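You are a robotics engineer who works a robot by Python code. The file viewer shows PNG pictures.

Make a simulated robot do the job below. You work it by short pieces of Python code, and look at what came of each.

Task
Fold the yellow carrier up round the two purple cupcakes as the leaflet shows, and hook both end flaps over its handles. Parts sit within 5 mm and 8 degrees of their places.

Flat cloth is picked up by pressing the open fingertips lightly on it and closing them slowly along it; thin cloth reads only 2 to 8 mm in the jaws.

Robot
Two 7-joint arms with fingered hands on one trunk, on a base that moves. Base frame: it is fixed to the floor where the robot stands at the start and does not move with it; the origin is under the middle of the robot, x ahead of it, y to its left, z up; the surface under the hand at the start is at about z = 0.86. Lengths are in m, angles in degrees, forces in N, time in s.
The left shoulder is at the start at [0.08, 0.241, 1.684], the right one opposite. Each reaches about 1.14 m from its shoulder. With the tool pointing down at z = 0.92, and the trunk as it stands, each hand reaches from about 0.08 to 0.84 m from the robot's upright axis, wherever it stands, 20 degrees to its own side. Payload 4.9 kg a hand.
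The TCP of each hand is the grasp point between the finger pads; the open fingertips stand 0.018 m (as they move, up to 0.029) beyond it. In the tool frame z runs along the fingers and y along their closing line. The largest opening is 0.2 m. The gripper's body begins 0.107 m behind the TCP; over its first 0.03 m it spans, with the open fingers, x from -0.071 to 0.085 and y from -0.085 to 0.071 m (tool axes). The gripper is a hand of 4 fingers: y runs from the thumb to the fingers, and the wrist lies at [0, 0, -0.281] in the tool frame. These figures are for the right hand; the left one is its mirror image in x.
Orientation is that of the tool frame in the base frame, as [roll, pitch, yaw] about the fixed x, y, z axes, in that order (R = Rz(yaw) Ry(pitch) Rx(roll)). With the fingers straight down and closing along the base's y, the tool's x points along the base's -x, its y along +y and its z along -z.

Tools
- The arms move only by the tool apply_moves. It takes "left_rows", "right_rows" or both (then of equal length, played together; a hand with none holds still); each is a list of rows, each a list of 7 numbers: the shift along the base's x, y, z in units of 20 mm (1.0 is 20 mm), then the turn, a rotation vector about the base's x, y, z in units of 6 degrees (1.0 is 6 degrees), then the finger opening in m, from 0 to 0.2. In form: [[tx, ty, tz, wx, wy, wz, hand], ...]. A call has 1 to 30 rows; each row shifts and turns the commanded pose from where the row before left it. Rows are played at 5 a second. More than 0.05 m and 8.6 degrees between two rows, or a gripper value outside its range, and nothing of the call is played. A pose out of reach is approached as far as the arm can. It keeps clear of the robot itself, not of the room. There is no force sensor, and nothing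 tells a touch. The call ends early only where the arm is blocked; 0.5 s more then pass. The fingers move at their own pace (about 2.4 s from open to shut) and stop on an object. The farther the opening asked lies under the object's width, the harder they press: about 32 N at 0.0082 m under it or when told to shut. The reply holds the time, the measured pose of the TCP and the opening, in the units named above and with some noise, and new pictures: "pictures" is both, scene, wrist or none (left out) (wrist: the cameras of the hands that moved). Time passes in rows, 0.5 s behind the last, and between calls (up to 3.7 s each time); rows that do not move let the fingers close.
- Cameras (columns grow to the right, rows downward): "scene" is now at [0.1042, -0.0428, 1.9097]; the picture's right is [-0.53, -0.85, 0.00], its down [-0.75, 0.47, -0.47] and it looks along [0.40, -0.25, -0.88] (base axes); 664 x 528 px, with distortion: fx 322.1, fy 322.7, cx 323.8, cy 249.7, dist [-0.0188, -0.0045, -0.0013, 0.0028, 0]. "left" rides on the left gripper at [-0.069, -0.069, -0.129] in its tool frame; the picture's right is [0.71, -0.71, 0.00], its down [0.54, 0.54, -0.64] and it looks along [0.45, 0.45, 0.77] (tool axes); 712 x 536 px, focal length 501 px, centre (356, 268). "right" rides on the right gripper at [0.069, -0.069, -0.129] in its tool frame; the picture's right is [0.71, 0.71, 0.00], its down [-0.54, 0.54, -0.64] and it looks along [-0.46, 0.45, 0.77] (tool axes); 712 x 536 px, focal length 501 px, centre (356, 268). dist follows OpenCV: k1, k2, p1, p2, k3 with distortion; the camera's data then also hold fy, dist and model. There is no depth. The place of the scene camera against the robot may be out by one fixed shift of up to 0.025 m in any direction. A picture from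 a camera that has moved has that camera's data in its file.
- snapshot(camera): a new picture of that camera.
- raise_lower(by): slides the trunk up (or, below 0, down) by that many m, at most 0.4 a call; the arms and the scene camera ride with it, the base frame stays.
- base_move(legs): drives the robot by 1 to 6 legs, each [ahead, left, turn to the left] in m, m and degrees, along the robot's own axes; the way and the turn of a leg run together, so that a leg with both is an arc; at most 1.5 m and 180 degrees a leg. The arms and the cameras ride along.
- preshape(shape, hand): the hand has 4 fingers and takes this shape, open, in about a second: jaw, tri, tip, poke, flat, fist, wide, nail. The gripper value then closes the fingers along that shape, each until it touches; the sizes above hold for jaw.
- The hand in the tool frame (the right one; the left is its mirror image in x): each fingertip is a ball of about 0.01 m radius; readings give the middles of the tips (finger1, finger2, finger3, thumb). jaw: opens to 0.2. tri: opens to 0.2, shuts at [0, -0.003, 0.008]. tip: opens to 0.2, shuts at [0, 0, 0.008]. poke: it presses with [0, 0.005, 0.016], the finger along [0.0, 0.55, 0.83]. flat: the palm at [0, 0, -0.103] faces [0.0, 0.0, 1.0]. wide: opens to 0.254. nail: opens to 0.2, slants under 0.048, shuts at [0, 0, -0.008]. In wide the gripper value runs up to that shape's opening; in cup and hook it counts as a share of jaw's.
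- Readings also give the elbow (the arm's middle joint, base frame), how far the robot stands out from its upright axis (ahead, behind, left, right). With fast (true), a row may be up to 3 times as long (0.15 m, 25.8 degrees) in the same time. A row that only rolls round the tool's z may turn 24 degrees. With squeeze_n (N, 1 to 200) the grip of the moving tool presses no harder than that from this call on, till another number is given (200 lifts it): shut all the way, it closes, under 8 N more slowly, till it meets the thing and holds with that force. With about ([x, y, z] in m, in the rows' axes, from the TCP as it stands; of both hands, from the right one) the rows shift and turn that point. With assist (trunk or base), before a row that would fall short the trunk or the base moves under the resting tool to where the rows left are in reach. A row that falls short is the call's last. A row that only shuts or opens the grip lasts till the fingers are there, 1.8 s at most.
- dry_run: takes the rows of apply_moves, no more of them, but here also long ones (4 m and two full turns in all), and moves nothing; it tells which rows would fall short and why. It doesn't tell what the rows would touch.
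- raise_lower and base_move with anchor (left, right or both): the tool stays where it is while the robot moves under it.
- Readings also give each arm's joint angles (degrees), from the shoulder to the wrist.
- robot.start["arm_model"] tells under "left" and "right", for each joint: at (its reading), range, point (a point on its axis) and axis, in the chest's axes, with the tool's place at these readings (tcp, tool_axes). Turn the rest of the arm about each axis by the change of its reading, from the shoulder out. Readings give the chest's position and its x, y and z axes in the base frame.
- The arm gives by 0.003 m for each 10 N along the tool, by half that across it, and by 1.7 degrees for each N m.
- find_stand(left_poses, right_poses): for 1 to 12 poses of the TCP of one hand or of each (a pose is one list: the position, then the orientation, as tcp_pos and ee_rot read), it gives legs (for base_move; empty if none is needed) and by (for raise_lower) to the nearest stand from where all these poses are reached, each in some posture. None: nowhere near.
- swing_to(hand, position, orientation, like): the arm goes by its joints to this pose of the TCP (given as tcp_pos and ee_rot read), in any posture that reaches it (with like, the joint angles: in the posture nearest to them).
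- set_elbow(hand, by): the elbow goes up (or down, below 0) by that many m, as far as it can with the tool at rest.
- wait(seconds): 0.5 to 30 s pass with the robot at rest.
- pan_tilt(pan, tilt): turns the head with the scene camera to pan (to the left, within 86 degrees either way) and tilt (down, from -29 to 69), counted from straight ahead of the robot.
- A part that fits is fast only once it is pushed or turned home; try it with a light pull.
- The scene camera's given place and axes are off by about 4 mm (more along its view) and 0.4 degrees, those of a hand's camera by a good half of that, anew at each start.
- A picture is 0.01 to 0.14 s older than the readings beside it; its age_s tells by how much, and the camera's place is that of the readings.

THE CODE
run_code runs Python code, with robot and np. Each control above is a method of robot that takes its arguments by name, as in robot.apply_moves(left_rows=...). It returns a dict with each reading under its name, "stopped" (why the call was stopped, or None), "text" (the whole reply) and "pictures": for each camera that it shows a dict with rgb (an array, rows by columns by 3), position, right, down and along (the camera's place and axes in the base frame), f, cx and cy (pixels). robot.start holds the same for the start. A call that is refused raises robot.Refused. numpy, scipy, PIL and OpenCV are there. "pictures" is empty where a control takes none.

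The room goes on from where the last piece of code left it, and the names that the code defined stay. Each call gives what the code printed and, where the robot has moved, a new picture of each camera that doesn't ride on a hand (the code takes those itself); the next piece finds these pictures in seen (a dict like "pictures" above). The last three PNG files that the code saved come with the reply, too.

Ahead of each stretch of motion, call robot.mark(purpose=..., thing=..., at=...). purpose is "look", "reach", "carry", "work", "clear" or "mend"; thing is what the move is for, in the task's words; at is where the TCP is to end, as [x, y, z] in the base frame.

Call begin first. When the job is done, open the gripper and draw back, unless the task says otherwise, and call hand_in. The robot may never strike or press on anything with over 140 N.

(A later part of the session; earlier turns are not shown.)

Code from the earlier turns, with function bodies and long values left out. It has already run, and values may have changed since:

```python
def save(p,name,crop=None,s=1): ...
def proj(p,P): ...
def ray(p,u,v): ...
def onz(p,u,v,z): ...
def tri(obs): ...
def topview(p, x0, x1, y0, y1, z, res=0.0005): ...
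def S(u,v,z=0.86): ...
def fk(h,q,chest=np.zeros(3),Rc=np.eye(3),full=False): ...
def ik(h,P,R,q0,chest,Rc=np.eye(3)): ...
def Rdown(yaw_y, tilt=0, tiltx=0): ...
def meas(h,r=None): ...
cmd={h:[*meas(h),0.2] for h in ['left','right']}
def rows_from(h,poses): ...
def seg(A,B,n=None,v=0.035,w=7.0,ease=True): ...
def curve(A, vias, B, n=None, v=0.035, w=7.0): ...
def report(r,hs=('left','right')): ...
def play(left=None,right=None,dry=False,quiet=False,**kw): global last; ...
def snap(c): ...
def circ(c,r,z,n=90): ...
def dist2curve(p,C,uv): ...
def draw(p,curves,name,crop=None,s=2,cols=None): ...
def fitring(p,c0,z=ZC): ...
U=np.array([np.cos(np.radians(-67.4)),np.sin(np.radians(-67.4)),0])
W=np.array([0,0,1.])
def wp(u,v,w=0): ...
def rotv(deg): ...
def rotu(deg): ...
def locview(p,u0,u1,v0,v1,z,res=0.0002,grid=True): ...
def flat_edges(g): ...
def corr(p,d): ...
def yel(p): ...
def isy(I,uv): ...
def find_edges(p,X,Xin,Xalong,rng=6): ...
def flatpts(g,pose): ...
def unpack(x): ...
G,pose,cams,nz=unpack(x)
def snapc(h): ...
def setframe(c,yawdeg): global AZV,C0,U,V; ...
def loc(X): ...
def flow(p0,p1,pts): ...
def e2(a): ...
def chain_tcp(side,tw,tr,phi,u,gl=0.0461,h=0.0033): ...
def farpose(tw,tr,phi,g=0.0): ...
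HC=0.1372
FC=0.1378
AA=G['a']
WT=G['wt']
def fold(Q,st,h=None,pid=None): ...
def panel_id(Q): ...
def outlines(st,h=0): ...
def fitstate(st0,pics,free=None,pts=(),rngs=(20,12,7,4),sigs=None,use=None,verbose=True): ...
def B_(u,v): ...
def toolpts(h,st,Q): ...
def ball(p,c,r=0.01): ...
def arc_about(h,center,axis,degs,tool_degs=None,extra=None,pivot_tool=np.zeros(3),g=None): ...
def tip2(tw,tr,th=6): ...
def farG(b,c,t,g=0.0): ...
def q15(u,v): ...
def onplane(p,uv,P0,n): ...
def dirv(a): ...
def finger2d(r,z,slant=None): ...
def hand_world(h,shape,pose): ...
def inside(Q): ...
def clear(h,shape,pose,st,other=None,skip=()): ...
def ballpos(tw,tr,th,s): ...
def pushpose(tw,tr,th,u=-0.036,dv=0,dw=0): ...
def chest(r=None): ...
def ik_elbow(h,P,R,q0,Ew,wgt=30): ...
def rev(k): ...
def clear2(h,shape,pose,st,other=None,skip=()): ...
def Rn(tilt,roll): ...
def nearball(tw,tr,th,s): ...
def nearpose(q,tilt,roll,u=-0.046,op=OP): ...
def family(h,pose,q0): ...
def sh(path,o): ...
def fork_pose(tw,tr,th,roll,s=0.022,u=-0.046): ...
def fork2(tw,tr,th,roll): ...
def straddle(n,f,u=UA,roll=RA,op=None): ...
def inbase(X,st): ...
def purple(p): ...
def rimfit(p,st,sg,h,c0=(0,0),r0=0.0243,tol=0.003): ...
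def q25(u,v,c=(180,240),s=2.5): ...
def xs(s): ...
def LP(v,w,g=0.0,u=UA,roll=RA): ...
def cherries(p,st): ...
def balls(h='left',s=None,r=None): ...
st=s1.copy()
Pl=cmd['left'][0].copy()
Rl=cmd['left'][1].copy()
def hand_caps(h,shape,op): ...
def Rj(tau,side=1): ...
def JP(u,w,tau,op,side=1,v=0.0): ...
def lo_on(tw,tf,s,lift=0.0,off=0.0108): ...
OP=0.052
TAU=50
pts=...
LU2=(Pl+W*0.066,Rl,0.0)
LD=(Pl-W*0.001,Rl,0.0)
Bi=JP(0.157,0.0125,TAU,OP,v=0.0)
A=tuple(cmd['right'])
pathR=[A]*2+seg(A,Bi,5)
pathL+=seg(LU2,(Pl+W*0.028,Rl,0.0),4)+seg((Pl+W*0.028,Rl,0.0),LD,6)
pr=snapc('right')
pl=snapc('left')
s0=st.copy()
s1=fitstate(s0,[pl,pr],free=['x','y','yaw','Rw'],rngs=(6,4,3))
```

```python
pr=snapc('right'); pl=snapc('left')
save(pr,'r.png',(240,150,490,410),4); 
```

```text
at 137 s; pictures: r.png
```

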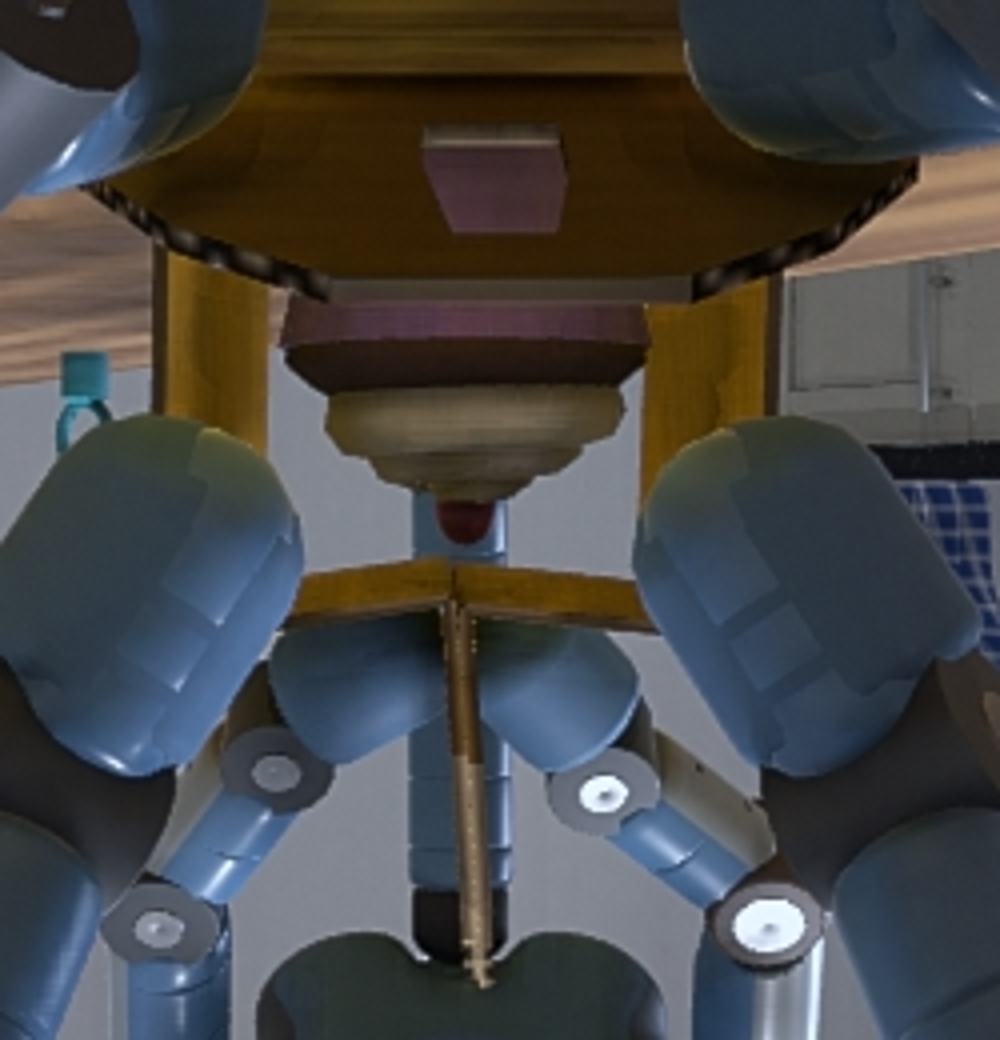

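```python
q4=lambda u,v:q25(u,v,(240,150),4)
pts=[(pl,(-G['nu'],-G['nv']),q15(547,405)),(pl,(-G['e2u'],-G['e2v']),q15(574,464)),(pl,(-G['e1u'],-G['e1v']),q15(621,465)),(pl,(AA,WT),q15(206,92)),(pl,(-AA,WT),q15(531,529)),(pl,(-G['e2u'],G['e2v']),q15(568,468)),(pl,(-G['o1u'],-G['o1v']),q15(501,303)),(pl,(G['o1u'],-G['o1v']),q15(382,146)),
 (pr,(G['f3u'],G['f3v']),q4(329,289)),(pr,(G['f3u'],-G['f3v']),q4(693,290)),(pr,(G['s1u'],G['s1v']),q4(424,135)),(pr,(G['s1u'],-G['s1v']),q4(560,135)),(pr,(G['f1u'],-G['f1v']),q4(917,170)),(pr,(G['ru'],HC),q4(452,603)),(pr,(G['ru'],-HC),q4(464,603)),(pr,(G['h2u'],G['h2v']),q4(477,985)),(pr,(G['h2u'],-G['h2v']),q4(487,985)),(pr,(G['e1u'],G['e1v']),q4(461,763)),(pr,(G['e1u'],-G['e1v']),q4(475,763))]
s0=st.copy(); s0[12:14]=[15,2]
s1=fitstate(s0,[pl,pr],free=['x','y','z','yaw','Fw','Fr','Fh','Nw','Nr','Nh','Rw','Rf'],pts=pts,rngs=(1,2,2),sigs={'z':0.001})
draw(pl,outlines(s1),'l.png',None,1.5); draw(pr,outlines(s1),'r.png',(240,150,490,410),4); print(loc(s1[:3])); xs(s1); print(balls(s=s1),balls('right',s1))
```

```text
{'x': 0.5093, 'y': -0.4028, 'z': 0.8612, 'yaw': -74.2, 'roll': 0.0, 'pitch': 0.0, 'Fw': 88.8, 'Fr': 98.1, 'Fh': -92.2, 'Nw': 93.7, 'Nr': 92.3, 'Nh': -100.6, 'Rw': 14.0, 'Rf': 7.9, 'Lw': 0.0, 'Lf': 0.0} [69, 4] 0.42
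[[-2.8, -2.4], [0.4, 1.2], [-0.6, 1.5], [0.8, -4.6], [1.1, -0.3], [1.7, 0.1], [1.4, -0.5], [1.9, -3.8], [1.8, 0.1], [-0.5, -0.3], [-0.1, -0.0], [-0.6, -0.0], [-0.6, 0.1], [-2.7, 1.7], [-3.0, 2.4], [-1.3, -0.5], [-1.7, 0.1], [-1.7, -0.4], [-2.5, 0.3]]
[-0.0001 -0.0022  0.0008]
far [[36.2, -0.7], [37.6, 65.9], [3.6, 61.8], [2.3, 77.8], [-0.9, 117.6]]
near [[-36.2, -0.7], [-31.8, 65.8], [2.2, 62.2], [1.0, 78.1], [-2.1, 118.0]]
[[  67.6    5.2  133.4]
 [ -31.9   10.5   77.7]
 [-133.    -0.1   15.8]
 [ -33.5   -6.4   77.5]] [[155.1 -20.6  12.5]
 [123.2 -21.2  50.8]
 [122.2  29.9  51.7]
 [154.7  29.4  13.5]]
at 137 s; pictures: l.png, r.png
```

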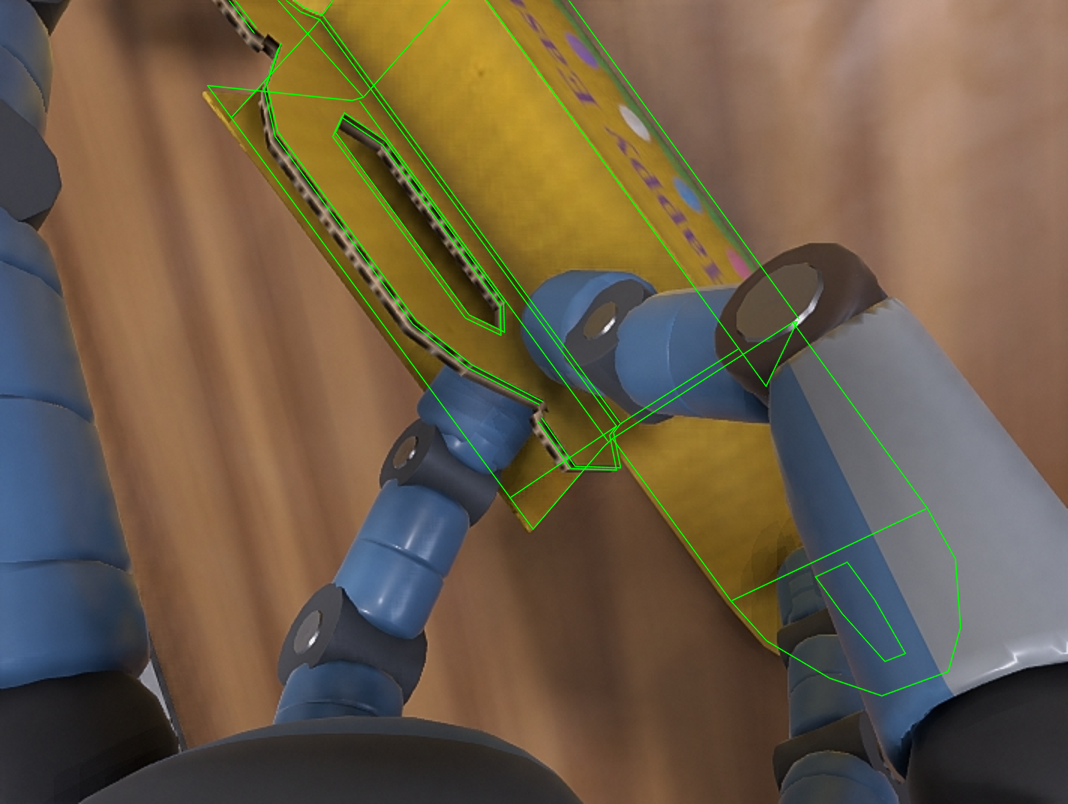

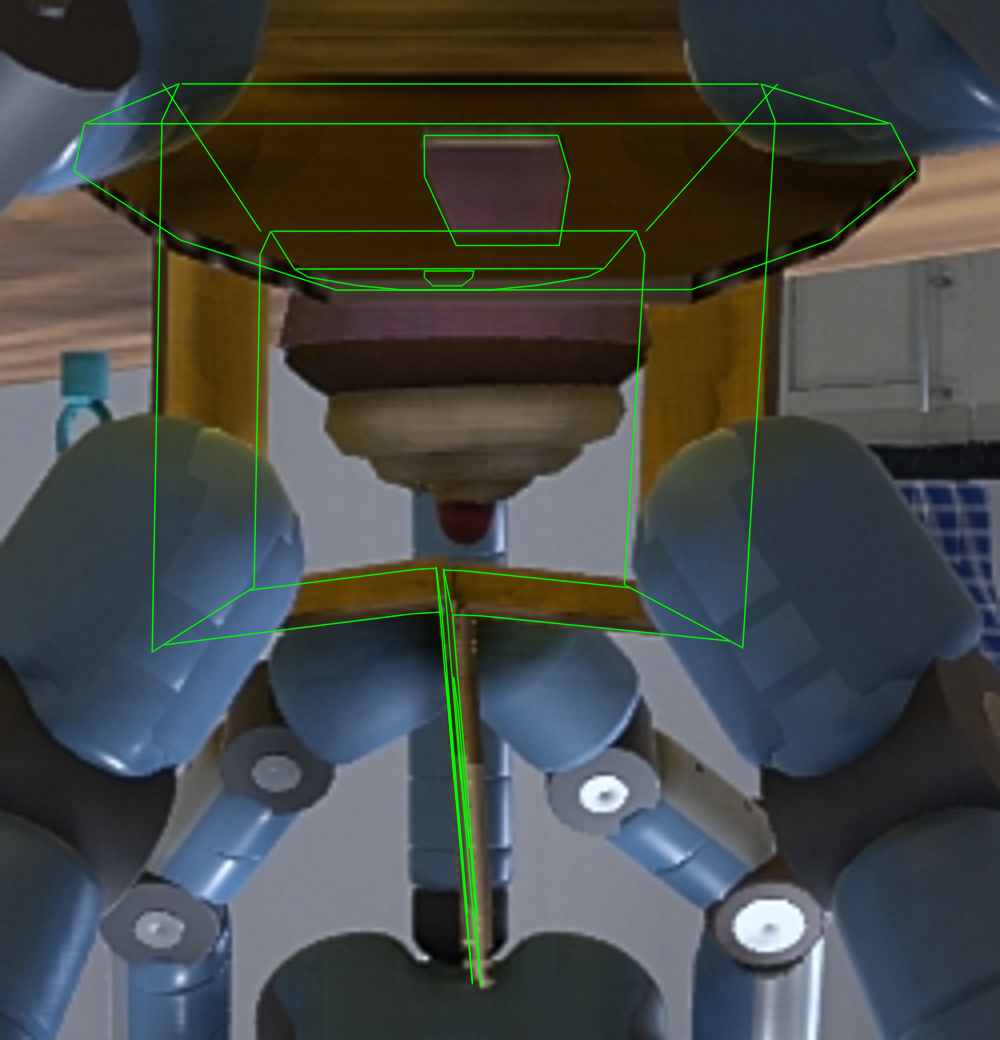

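```python
st[:2]=[0.5108,-0.4026]; st[3]=-73.6; st[6:12]=[90.3,96,-96.3,90.3,96,-96.3]
VR=-0.0025
def sweep(t0,t1,n,side=1,v=0.0,tau=TAU,op=OP,s=0.022,ease=True):
    out=[]
    for i in range(1,n+1):
        k=i/n
        if ease: k=0.6*k+0.4*(3*k*k-2*k**3)
        tw=t0+(t1-t0)*k; tf=min(9,0.28*tw); u,w=lo_on(tw,tf,s); out.append(JP(u,w,tau,op,side,v))
    return out
pathR=sweep(16,88,11,v=VR)
Lm=meas('left'); othL=('left','tipc',(Lm[0],Lm[1],0))
print([clear2('right','jaw',p,st,other=othL)['hand'][0] for p in pathR], np.round(loc(pathR[0][0])-loc(cmd['right'][0]),4))
d=robot.dry_run(right_rows=rows_from('right',pathR)); print(d['text'][:200])
if 'every row is in reach' in d['text']:
    robot.mark(purpose='work',thing='right end wall of the yellow carrier',at=pathR[-1][0].tolist())
    r=play(right=pathR)
    print(balls(),balls('right'))
    pr=snapc('right'); pl=snapc('left')
    save(pr,'r.png',None,1.5); save(pl,'l.png',None,1.5)
```

```text
[66, 59, 50, 42, 31, 21, 11, 4, 2, 4, 6] [ 0.001  -0.0025  0.0106]
every row is in reach
right fingertips at the last pose, as now bent (base frame): [[0.507, -0.486, 0.951], [0.497, -0.455, 0.99], [0.546, -0.44, 0.99], [0.555, -0.471, 0.951]]
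right tcp [ 0.5284 -0.4683  0.976 ] err mm [-1.1  2.   0.9] rot err [-0.2  0.1  0. ] grip 0.0516 q [20.4, 10.1, -17.5, 83.0, 51.6, -106.9, -146.0]
[[  65.3    3.6  133.5]
 [ -34.1    9.9   77.8]
 [-135.3    0.3   15.9]
 [ -35.9   -6.9   77.6]] [[ 78.  -26.8  90.7]
 [ 46.  -27.1 129. ]
 [ 45.6  24.1 129.8]
 [ 78.1  23.2  91.7]]
at 140 s; pictures: scene, r.png, l.png
```

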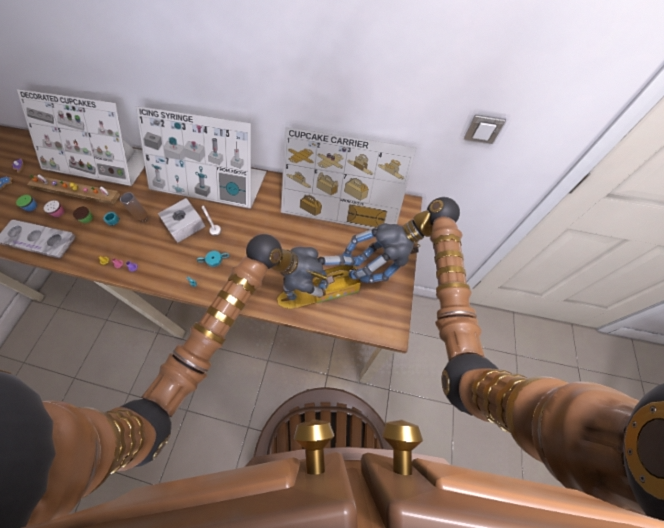

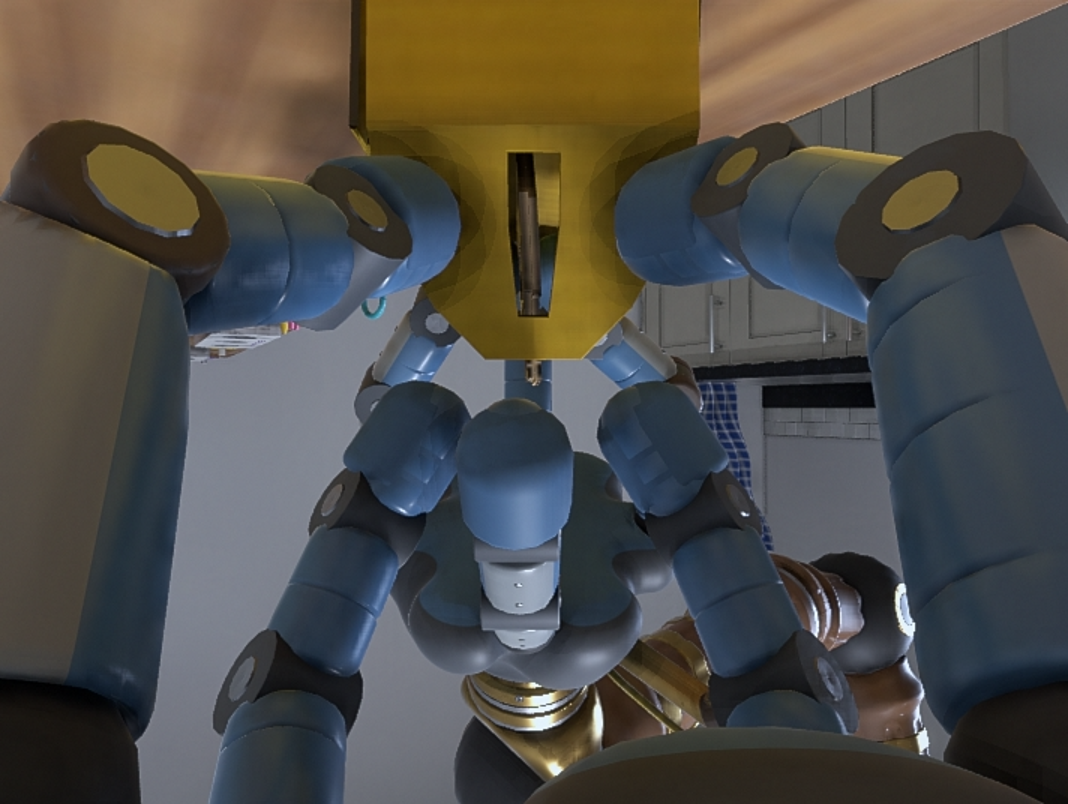

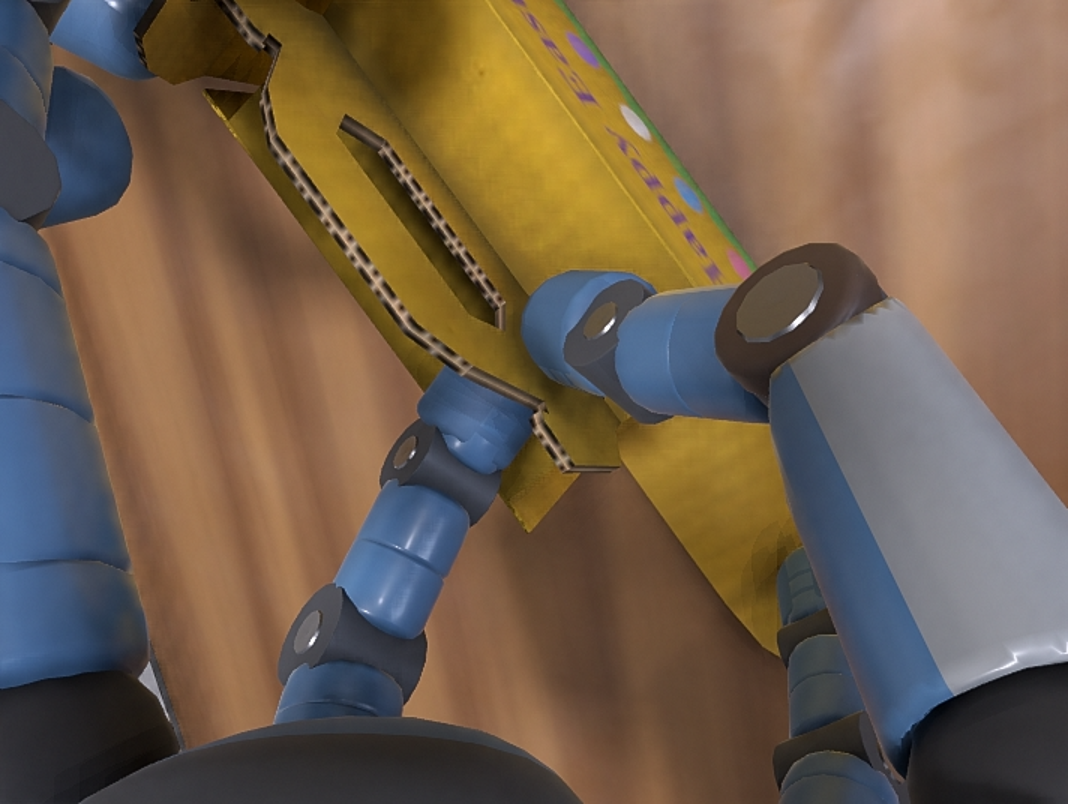

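```python
pr=snapc('right'); pl=snapc('left')
pts=[(pr,(G['s1u'],G['s1v']),q15(507,152)),(pr,(G['s1u'],-G['s1v']),q15(561,153)),(pr,(G['s3u'],G['s3v']),q15(517,316)),(pr,(G['s3u'],-G['s3v']),q15(549,316)),(pr,(G['f3u'],G['f3v']),q15(483,358)),(pr,(G['f3u'],-G['f3v']),q15(584,359)),(pr,(FC,G['ew']),q15(368,123)),
     (pl,(G['f2u'],G['f2v']),q15(146,66)),(pl,(G['f1u'],G['f1v']),q15(177,84)),(pl,(AA,WT),q15(204,90)),(pl,(-AA,WT),q15(529,530)),(pl,(-G['nu'],-G['nv']),q15(547,405)),(pl,(G['nu'],-G['nv']),q15(280,46))]
s0=st.copy(); s0[12:14]=[88,9]
s1=fitstate(s0,[pl,pr],free=['x','y','z','yaw','Rw','Rf'],pts=pts,rngs=(1,3,3),sigs={'z':0.001})
draw(pl,outlines(s1),'l.png',(0,0,300,200),3); draw(pr,outlines(s1),'r.png',(220,40,490,290),4); save(pr,'r2.png',(320,90,395,270),6); print(loc(s1[:3])); print(balls(s=s1),balls('right',s1))
```

```text
{'x': 0.5109, 'y': -0.4031, 'z': 0.8599, 'yaw': -74.6, 'roll': 0.0, 'pitch': 0.0, 'Fw': 90.3, 'Fr': 96.0, 'Fh': -96.3, 'Nw': 90.3, 'Nr': 96.0, 'Nh': -96.3, 'Rw': 88.3, 'Rf': 22.5, 'Lw': 0.0, 'Lf': 0.0} [90, 55] 0.65
[[-0.4, 1.1], [-1.2, 0.6], [-0.1, -0.9], [-1.1, -0.9], [0.8, 0.7], [-3.0, -0.2], [-0.8, 4.2], [1.8, -1.5], [-1.6, -2.4], [4.8, -4.3], [3.1, -1.4], [-1.7, -2.1], [3.4, -2.1]]
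[ 0.0006 -0.0008 -0.0005]
[[  64.8    4.8  134.1]
 [ -34.7    9.4   78.4]
 [-135.8   -1.9   16.5]
 [ -36.2   -7.5   78.3]] [[ 77.9 -25.4  91.3]
 [ 46.  -26.2 129.6]
 [ 44.7  24.9 130.4]
 [ 77.3  24.6  92.3]]
at 140 s; pictures: l.png, r.png, r2.png
```

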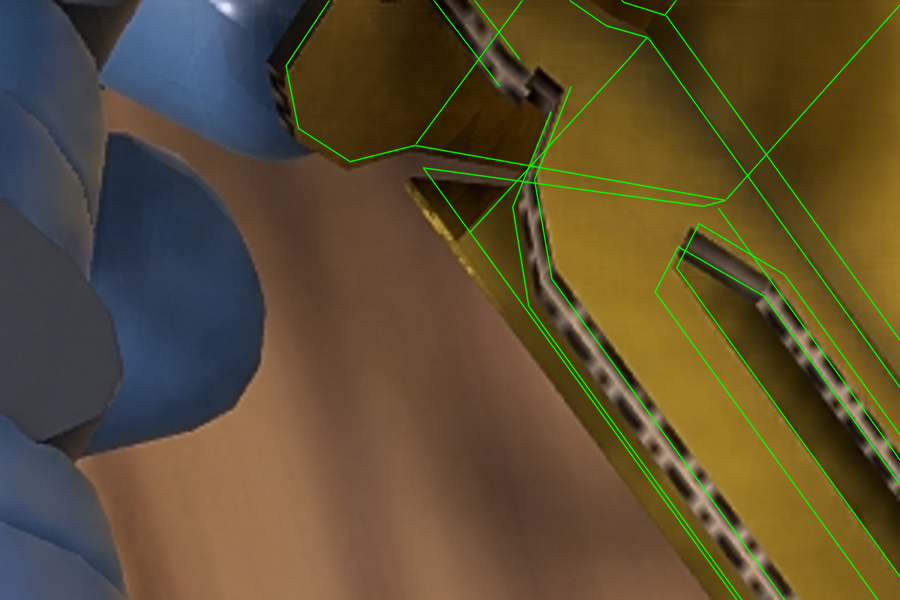

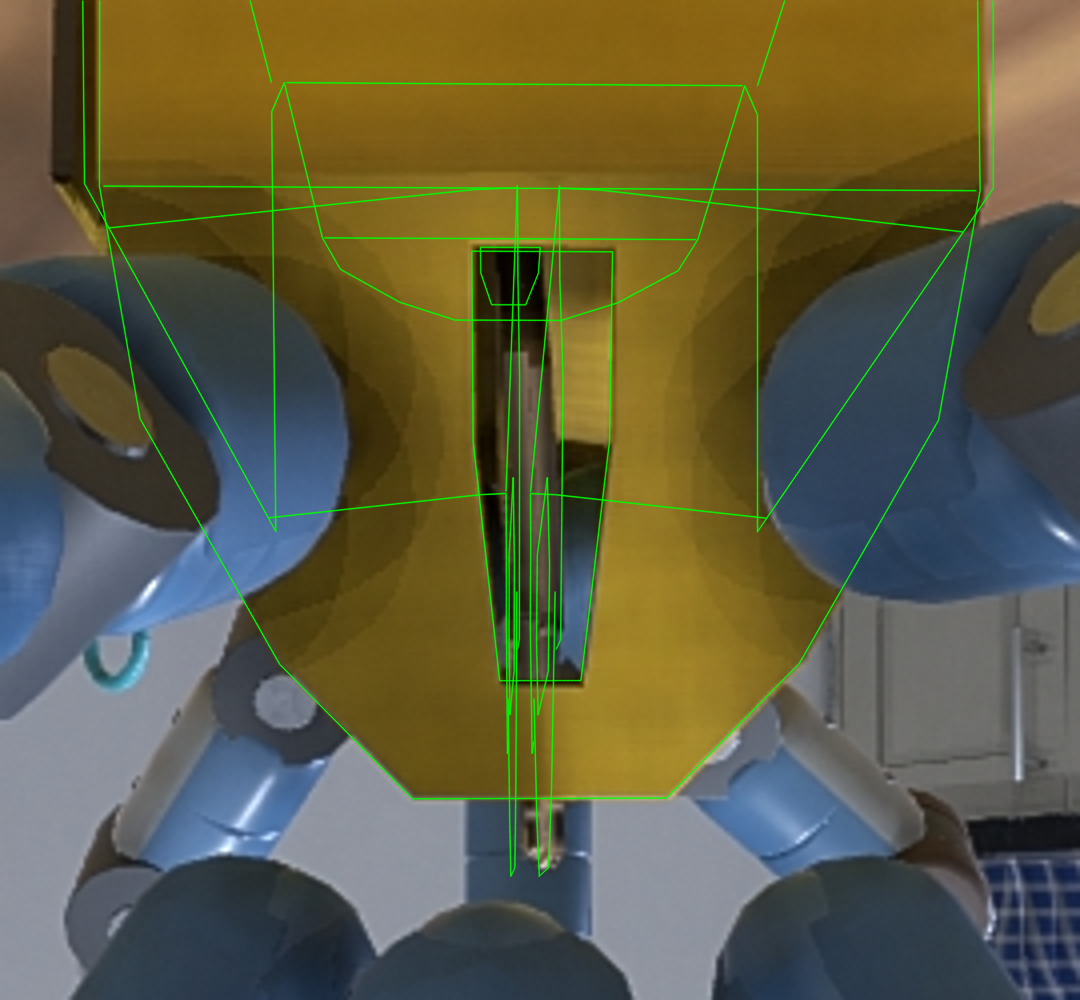

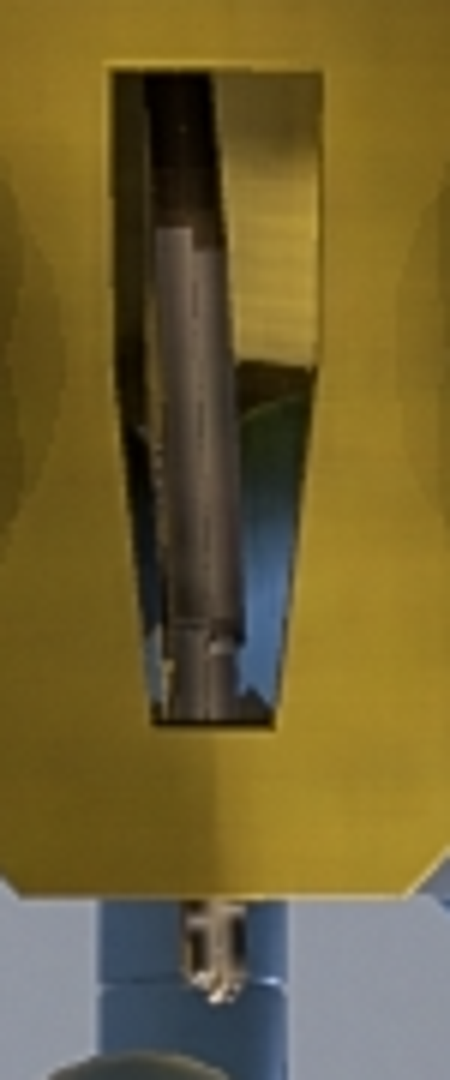

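```python
A=tuple(cmd['right']); B=(A[0]-U*0.0145-W*0.001,A[1],A[2])
robot.mark(purpose='work',thing='right end flap of the yellow carrier',at=B[0].tolist())
r=play(right=seg(A,B,4))
print(balls(),balls('right'))
pr=snapc('right'); pl=snapc('left')
save(pl,'l.png',(0,0,300,200),3); save(pr,'r.png',(220,40,490,290),4)
```

```text
right tcp [ 0.5263 -0.4571  0.9749] err mm [ 1.  -0.7  0.8] rot err [-0.3 -0.1 -0.1] grip 0.052 q [19.7, 9.4, -17.8, 84.0, 51.5, -105.9, -145.2]
[[  64.     2.7  133.2]
 [ -36.8    9.6   77.4]
 [-136.9   -0.6   16. ]
 [ -37.3   -7.9   77.5]] [[ 66.7 -25.6  89.6]
 [ 34.6 -25.9 127.8]
 [ 34.2  25.2 128.7]
 [ 66.6  24.5  90.1]]
at 141 s; pictures: scene, l.png, r.png
```

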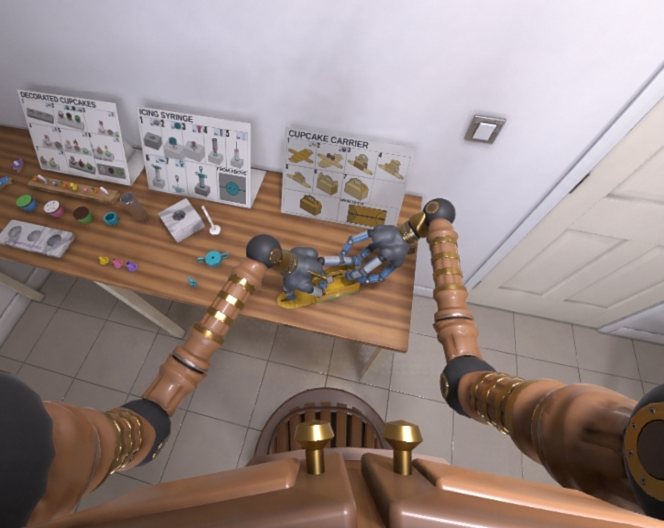

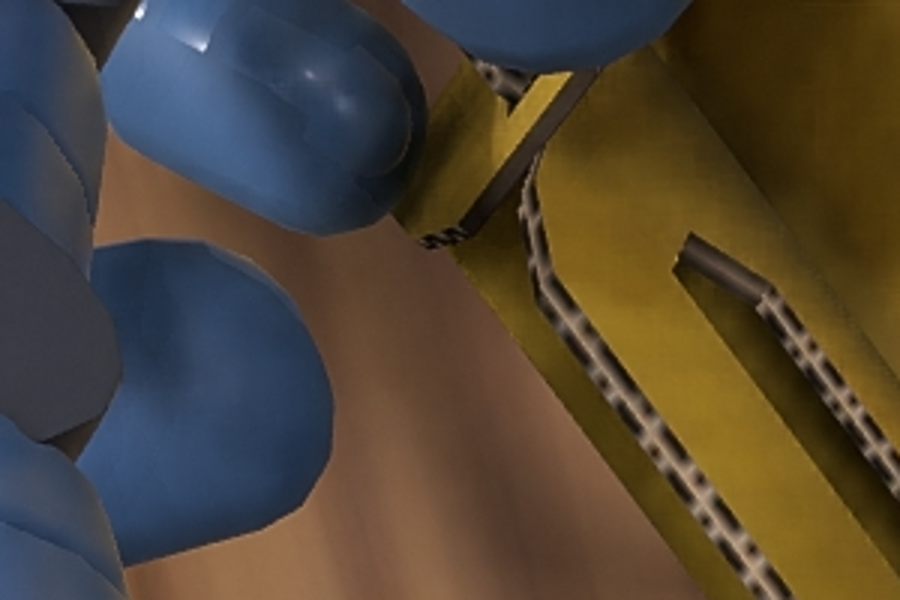

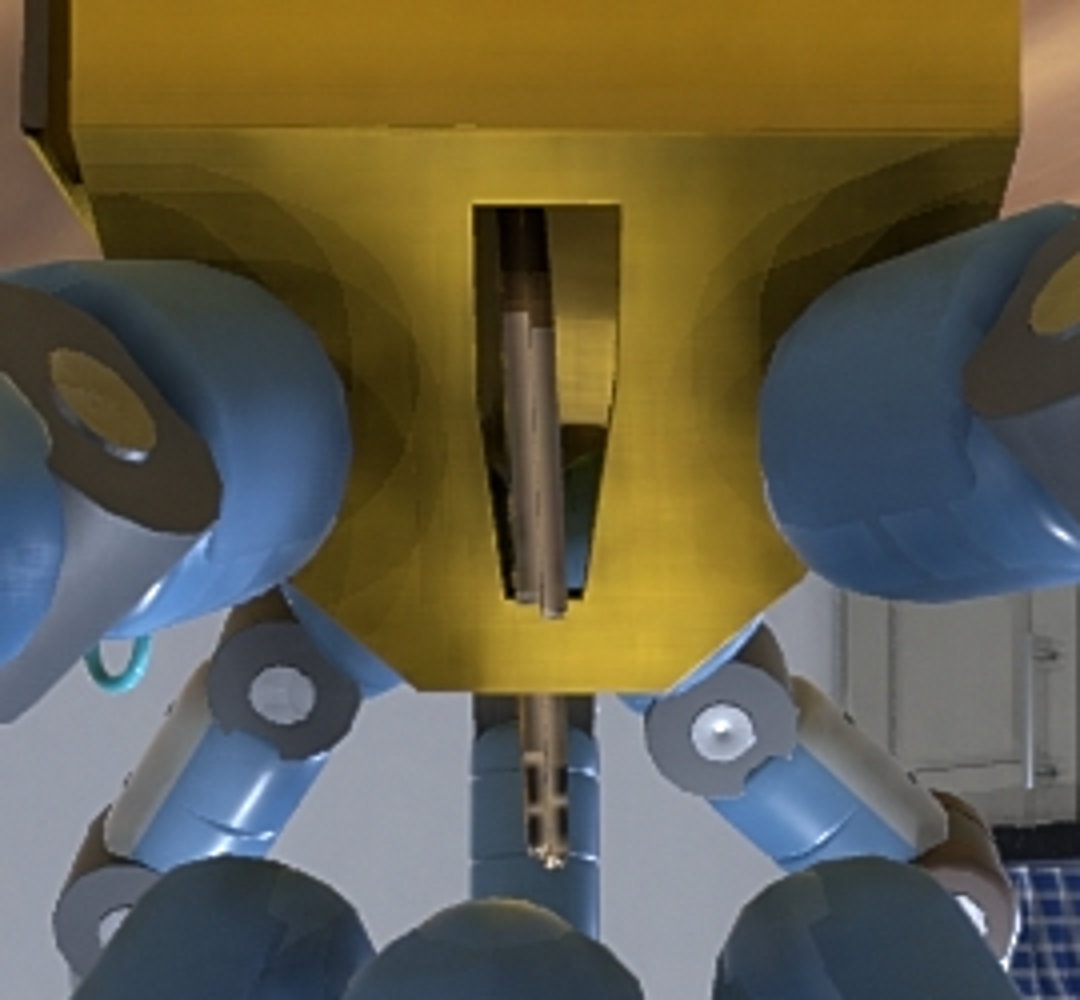

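```python
pr=snapc('right'); pl=snapc('left')
q4=lambda u,v:q25(u,v,(220,40),4); q3=lambda u,v:q25(u,v,(0,0),3)
pts=[(pr,(G['s1u'],G['s1v']),q4(473,208)),(pr,(G['s1u'],-G['s1v']),q4(621,208)),(pr,(G['s3u'],G['s3v']),q4(505,597)),(pr,(G['s3u'],-G['s3v']),q4(585,597)),(pr,(G['f3u'],G['f3v']),q4(417,688)),(pr,(G['f3u'],-G['f3v']),q4(667,690)),(pr,(FC,G['ew']),q4(76,130)),(pr,(FC,-G['ew']),q4(1019,136)),
     (pl,(G['f3u'],G['f3v']),q3(466,230)),(pl,(G['f2u'],G['f2v']),q3(422,242)),(pl,(G['s3u'],G['s3v']),q3(512,112)),(pl,(G['h1u'],-G['h1v']),q3(530,203)),(pl,(G['h2u'],-G['h2v']),q3(548,285)),(pl,(G['o1u'],-G['o1v']),q3(770,293)),(pr,(G['e2u'],-G['e2v']),q4(554,617)),(pr,(G['e2u'],G['e2v']),q4(527,602)),(pr,(G['e1u'],-G['e1v']),q4(540,328)),(pr,(G['e1u'],G['e1v']),q4(516,312)),(pr,(AA,WT),q4(33,130))]
s0=st.copy(); s0[12:14]=[92,38]
s1=fitstate(s0,[pl,pr],free=['x','y','z','yaw','Fw','Fr','Fh','Nw','Nr','Nh','Rw','Rf'],pts=pts,rngs=(1,1),sigs={'z':0.001,'Fw':2,'Nw':2,'Fr':2,'Nr':2,'Fh':2,'Nh':2})
draw(pl,outlines(s1),'l.png',(0,0,300,200),3); draw(pr,outlines(s1),'r.png',(220,40,490,290),4); print(loc(s1[:3])); xs(s1); print(balls('right',s1))
def hook(s,side=1):
    P=lambda q:(inbase(fold(np.array([[side*q[0],q[1]]])*0.99999,s)[0],s)[0]*1000)[[0,2]].round(1)
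    print('hinge',P((FC,0)),'slot lo',P((G['s1u'],0.006)),'slot end',P((G['s3u'],0.004)),'tip',P((G['f3u'],0)))
    for sg in (1,-1): print('  barb',P((G['e3u'],sg*G['e3v'])),'notch',P((G['nu'],sg*G['nv'])),'h1',P((G['h1u'],sg*G['h1v'])))
hook(s1)
```

```text
{'x': 0.5087, 'y': -0.4012, 'z': 0.8591, 'yaw': -74.6, 'roll': 0.0, 'pitch': 0.0, 'Fw': 88.9, 'Fr': 100.5, 'Fh': -95.5, 'Nw': 92.7, 'Nr': 94.5, 'Nh': -98.5, 'Rw': 88.7, 'Rf': 44.0, 'Lw': 0.0, 'Lf': 0.0} [37, 6] 0.25
[[-0.4, -1.4], [-0.3, -0.9], [-1.7, -0.3], [-1.8, -0.2], [-0.9, 1.5], [-2.1, 1.3], [-0.3, 1.3], [-1.4, 2.7], [1.2, -3.9], [1.7, -2.8], [3.9, 0.4], [0.3, -3.6], [0.4, 1.6], [2.1, -1.4], [-3.4, -0.4], [0.4, -0.9], [-0.6, 1.7], [-0.8, 1.3], [0.7, 0.0]]
[-0.0019 -0.0023 -0.0013]
far [[36.2, -0.7], [37.5, 65.9], [3.6, 60.3], [2.5, 76.3], [-0.2, 116.2]]
near [[-36.2, -0.7], [-33.1, 65.9], [0.9, 61.6], [0.6, 77.6], [-0.4, 117.6]]
[[ 69.  -22.8  91. ]
 [ 37.  -23.6 129.1]
 [ 35.8  27.5 130.1]
 [ 68.2  27.3  91.5]]
hinge [71.7 66.9] slot lo [68.6 70.3] slot end [45.2 95.8] tip [ 38.1 103.4]
  barb [46.5 97.3] notch [44.3 91.8] h1 [ 31.  108.8]
  barb [46.5 98.7] notch [44.3 93.1] h1 [ 31.  110.2]
at 141 s; pictures: l.png, r.png
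```

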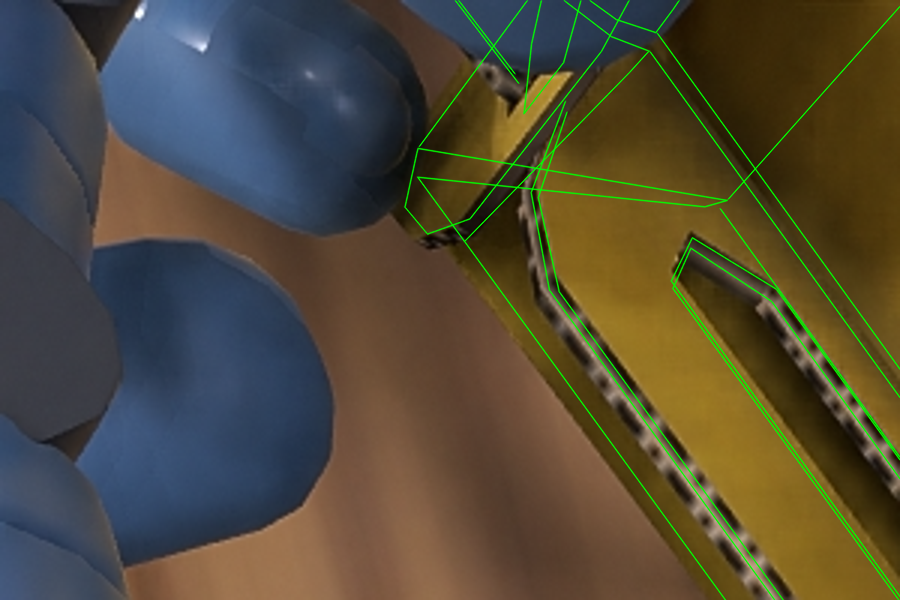

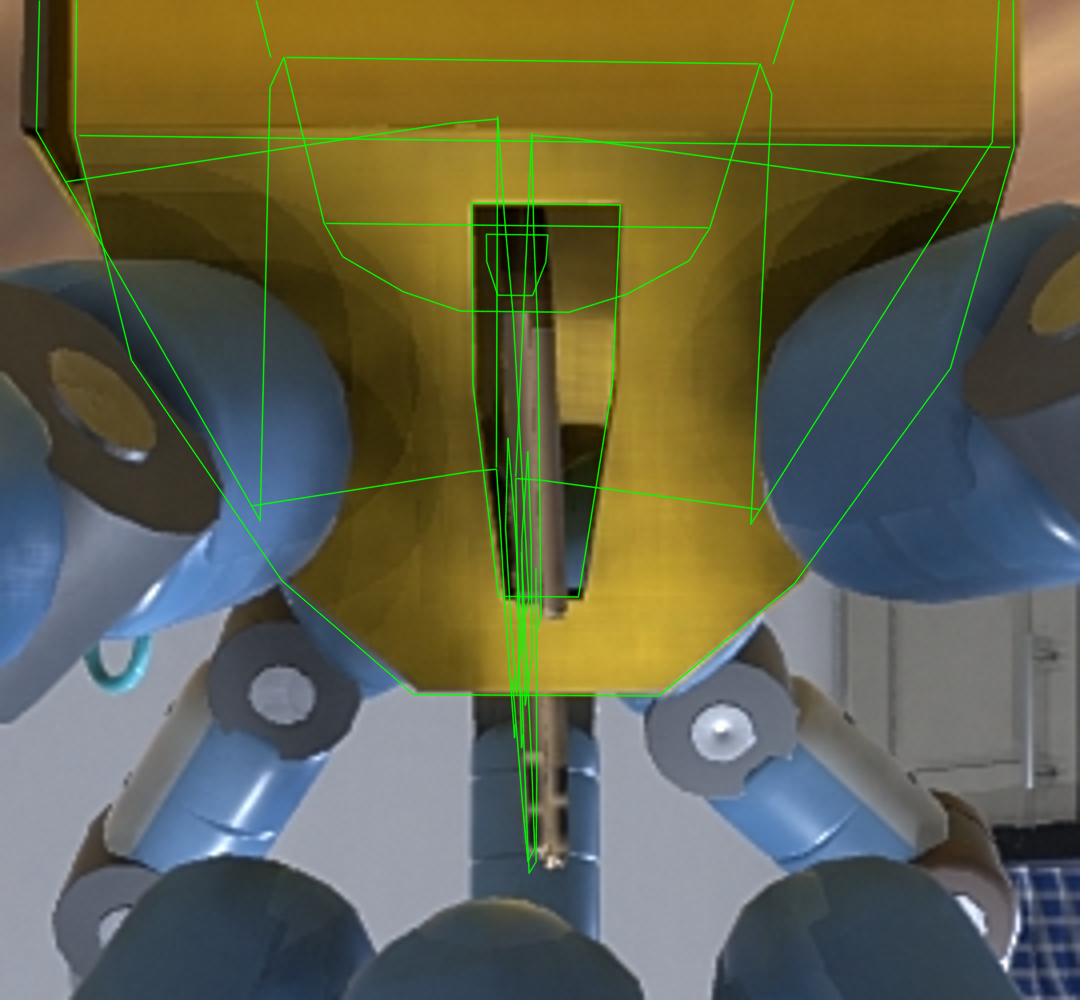

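```python
A=tuple(cmd['right']); B=(A[0]+U*0.012+W*0.002,A[1],A[2])
robot.mark(purpose='clear',thing='right end flap of the yellow carrier',at=B[0].tolist())
r=play(right=seg(A,B,4))
print(balls(),balls('right'))
pr=snapc('right'); pl=snapc('left')
save(pl,'l.png',(0,0,300,200),3); save(pr,'r.png',(220,40,490,290),4)
```

```text
right tcp [ 0.5273 -0.4658  0.9767] err mm [-1.5  2.1  0.6] rot err [-0.1  0.2  0. ] grip 0.0515 q [20.2, 9.9, -17.5, 83.3, 51.7, -106.8, -145.9]
[[  63.9    2.8  133.1]
 [ -36.9    9.7   77.3]
 [-136.9   -0.5   15.9]
 [ -37.4   -7.8   77.4]] [[ 75.2 -27.2  91.4]
 [ 43.4 -27.4 129.8]
 [ 42.9  23.7 130.6]
 [ 75.5  23.   91.3]]
at 142 s; pictures: scene, l.png, r.png
```

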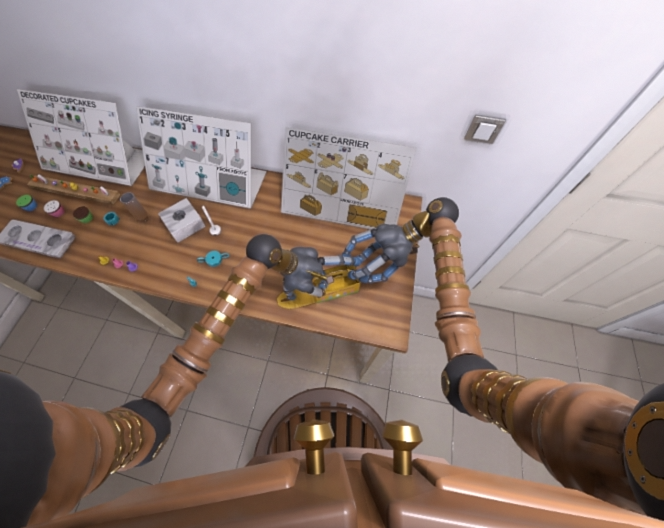

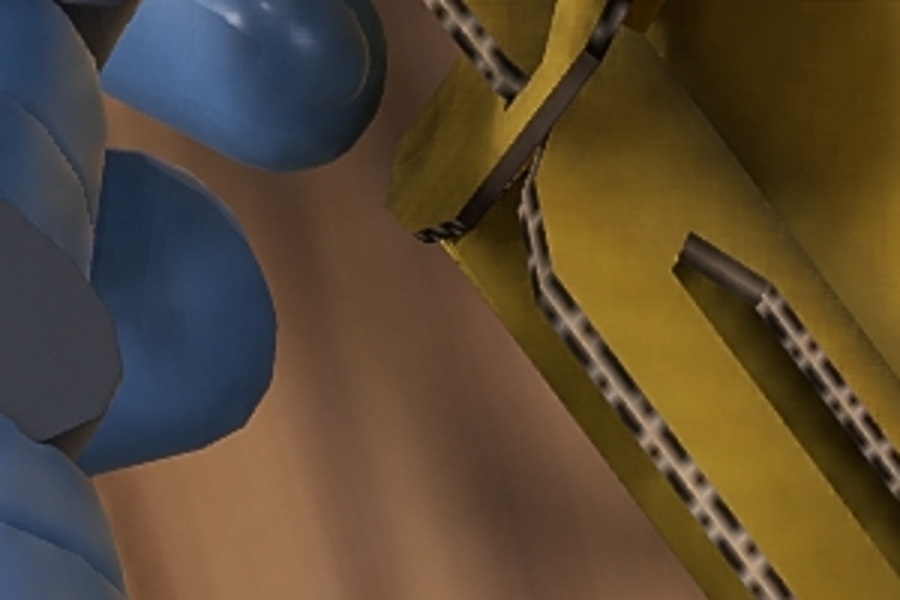

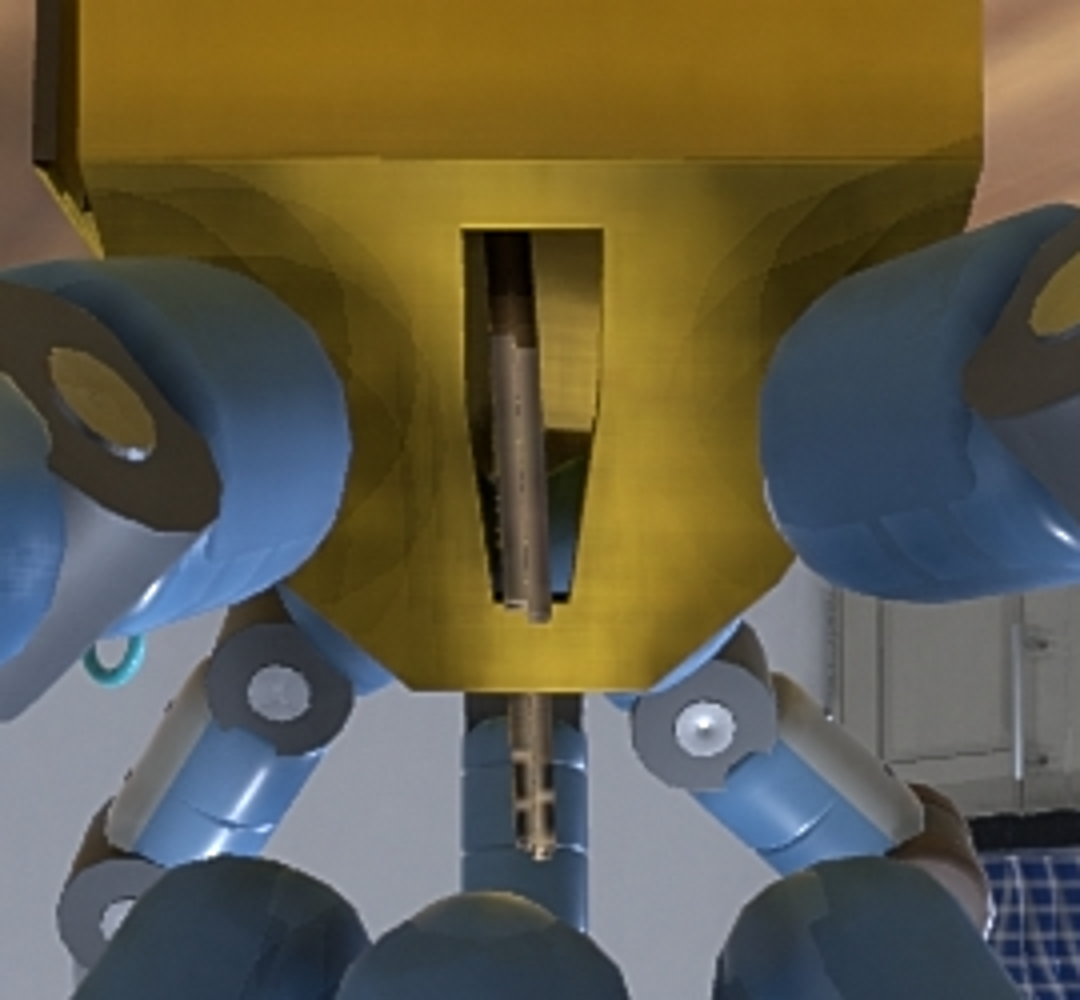

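```python
A=tuple(cmd['right']); B=(A[0]+U*0.055+W*0.004,A[1],0.075)
pathR=curve(A,[A[0]+U*0.03-W*0.006],B,6)
LA=tuple(cmd['left']); LB=(LA[0]+W*0.0095-U*0.001,LA[1],0.0); pathL=seg(LA,LB,6)
Lm=meas('left'); st[12:14]=[89,43]
print([(clear2('right','jaw',p,st,other=('left','tipc',(Lm[0]+(l[0]-LA[0])*0.7,Lm[1],0)))['hand'][0],clear2('right','jaw',p,st)['card'][0]) for p,l in zip(pathR,pathL)])
robot.mark(purpose='clear',thing='right end flap of the yellow carrier',at=B[0].tolist())
r=play(left=pathL,right=pathR)
print(balls(),balls('right'))
pr=snapc('right'); pl=snapc('left')
save(pl,'l.png',(0,0,300,200),3); save(pr,'r.png',(220,40,490,330),4)
```

```text
[(4, 14), (3, 21), (6, 31), (11, 39), (17, 46), (22, 52)]
left tcp [ 0.5012 -0.3665  0.9484] err mm [ 0.1 -0.1  1.2] rot err [-0.1 -0.   0.2] grip 0.0139 q [-85.7, -15.2, 59.4, 105.8, 34.0, -75.9, 44.9]
right tcp [ 0.545  -0.5202  0.98  ] err mm [ 0.2  0.3 -0.1] rot err [-0.1  0.2  0. ] grip 0.0737 q [23.4, 13.1, -15.6, 79.8, 51.2, -110.4, -149.7]
[[  65.8    2.4  141.3]
 [ -35.1    9.5   85.6]
 [-135.2   -0.5   24.3]
 [ -35.6   -8.    85.7]] [[138.4 -34.2  89.1]
 [ 95.5 -34.2 139.4]
 [ 94.9  32.3 140. ]
 [137.9  32.4  88.7]]
at 144 s; pictures: scene, l.png, r.png
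```

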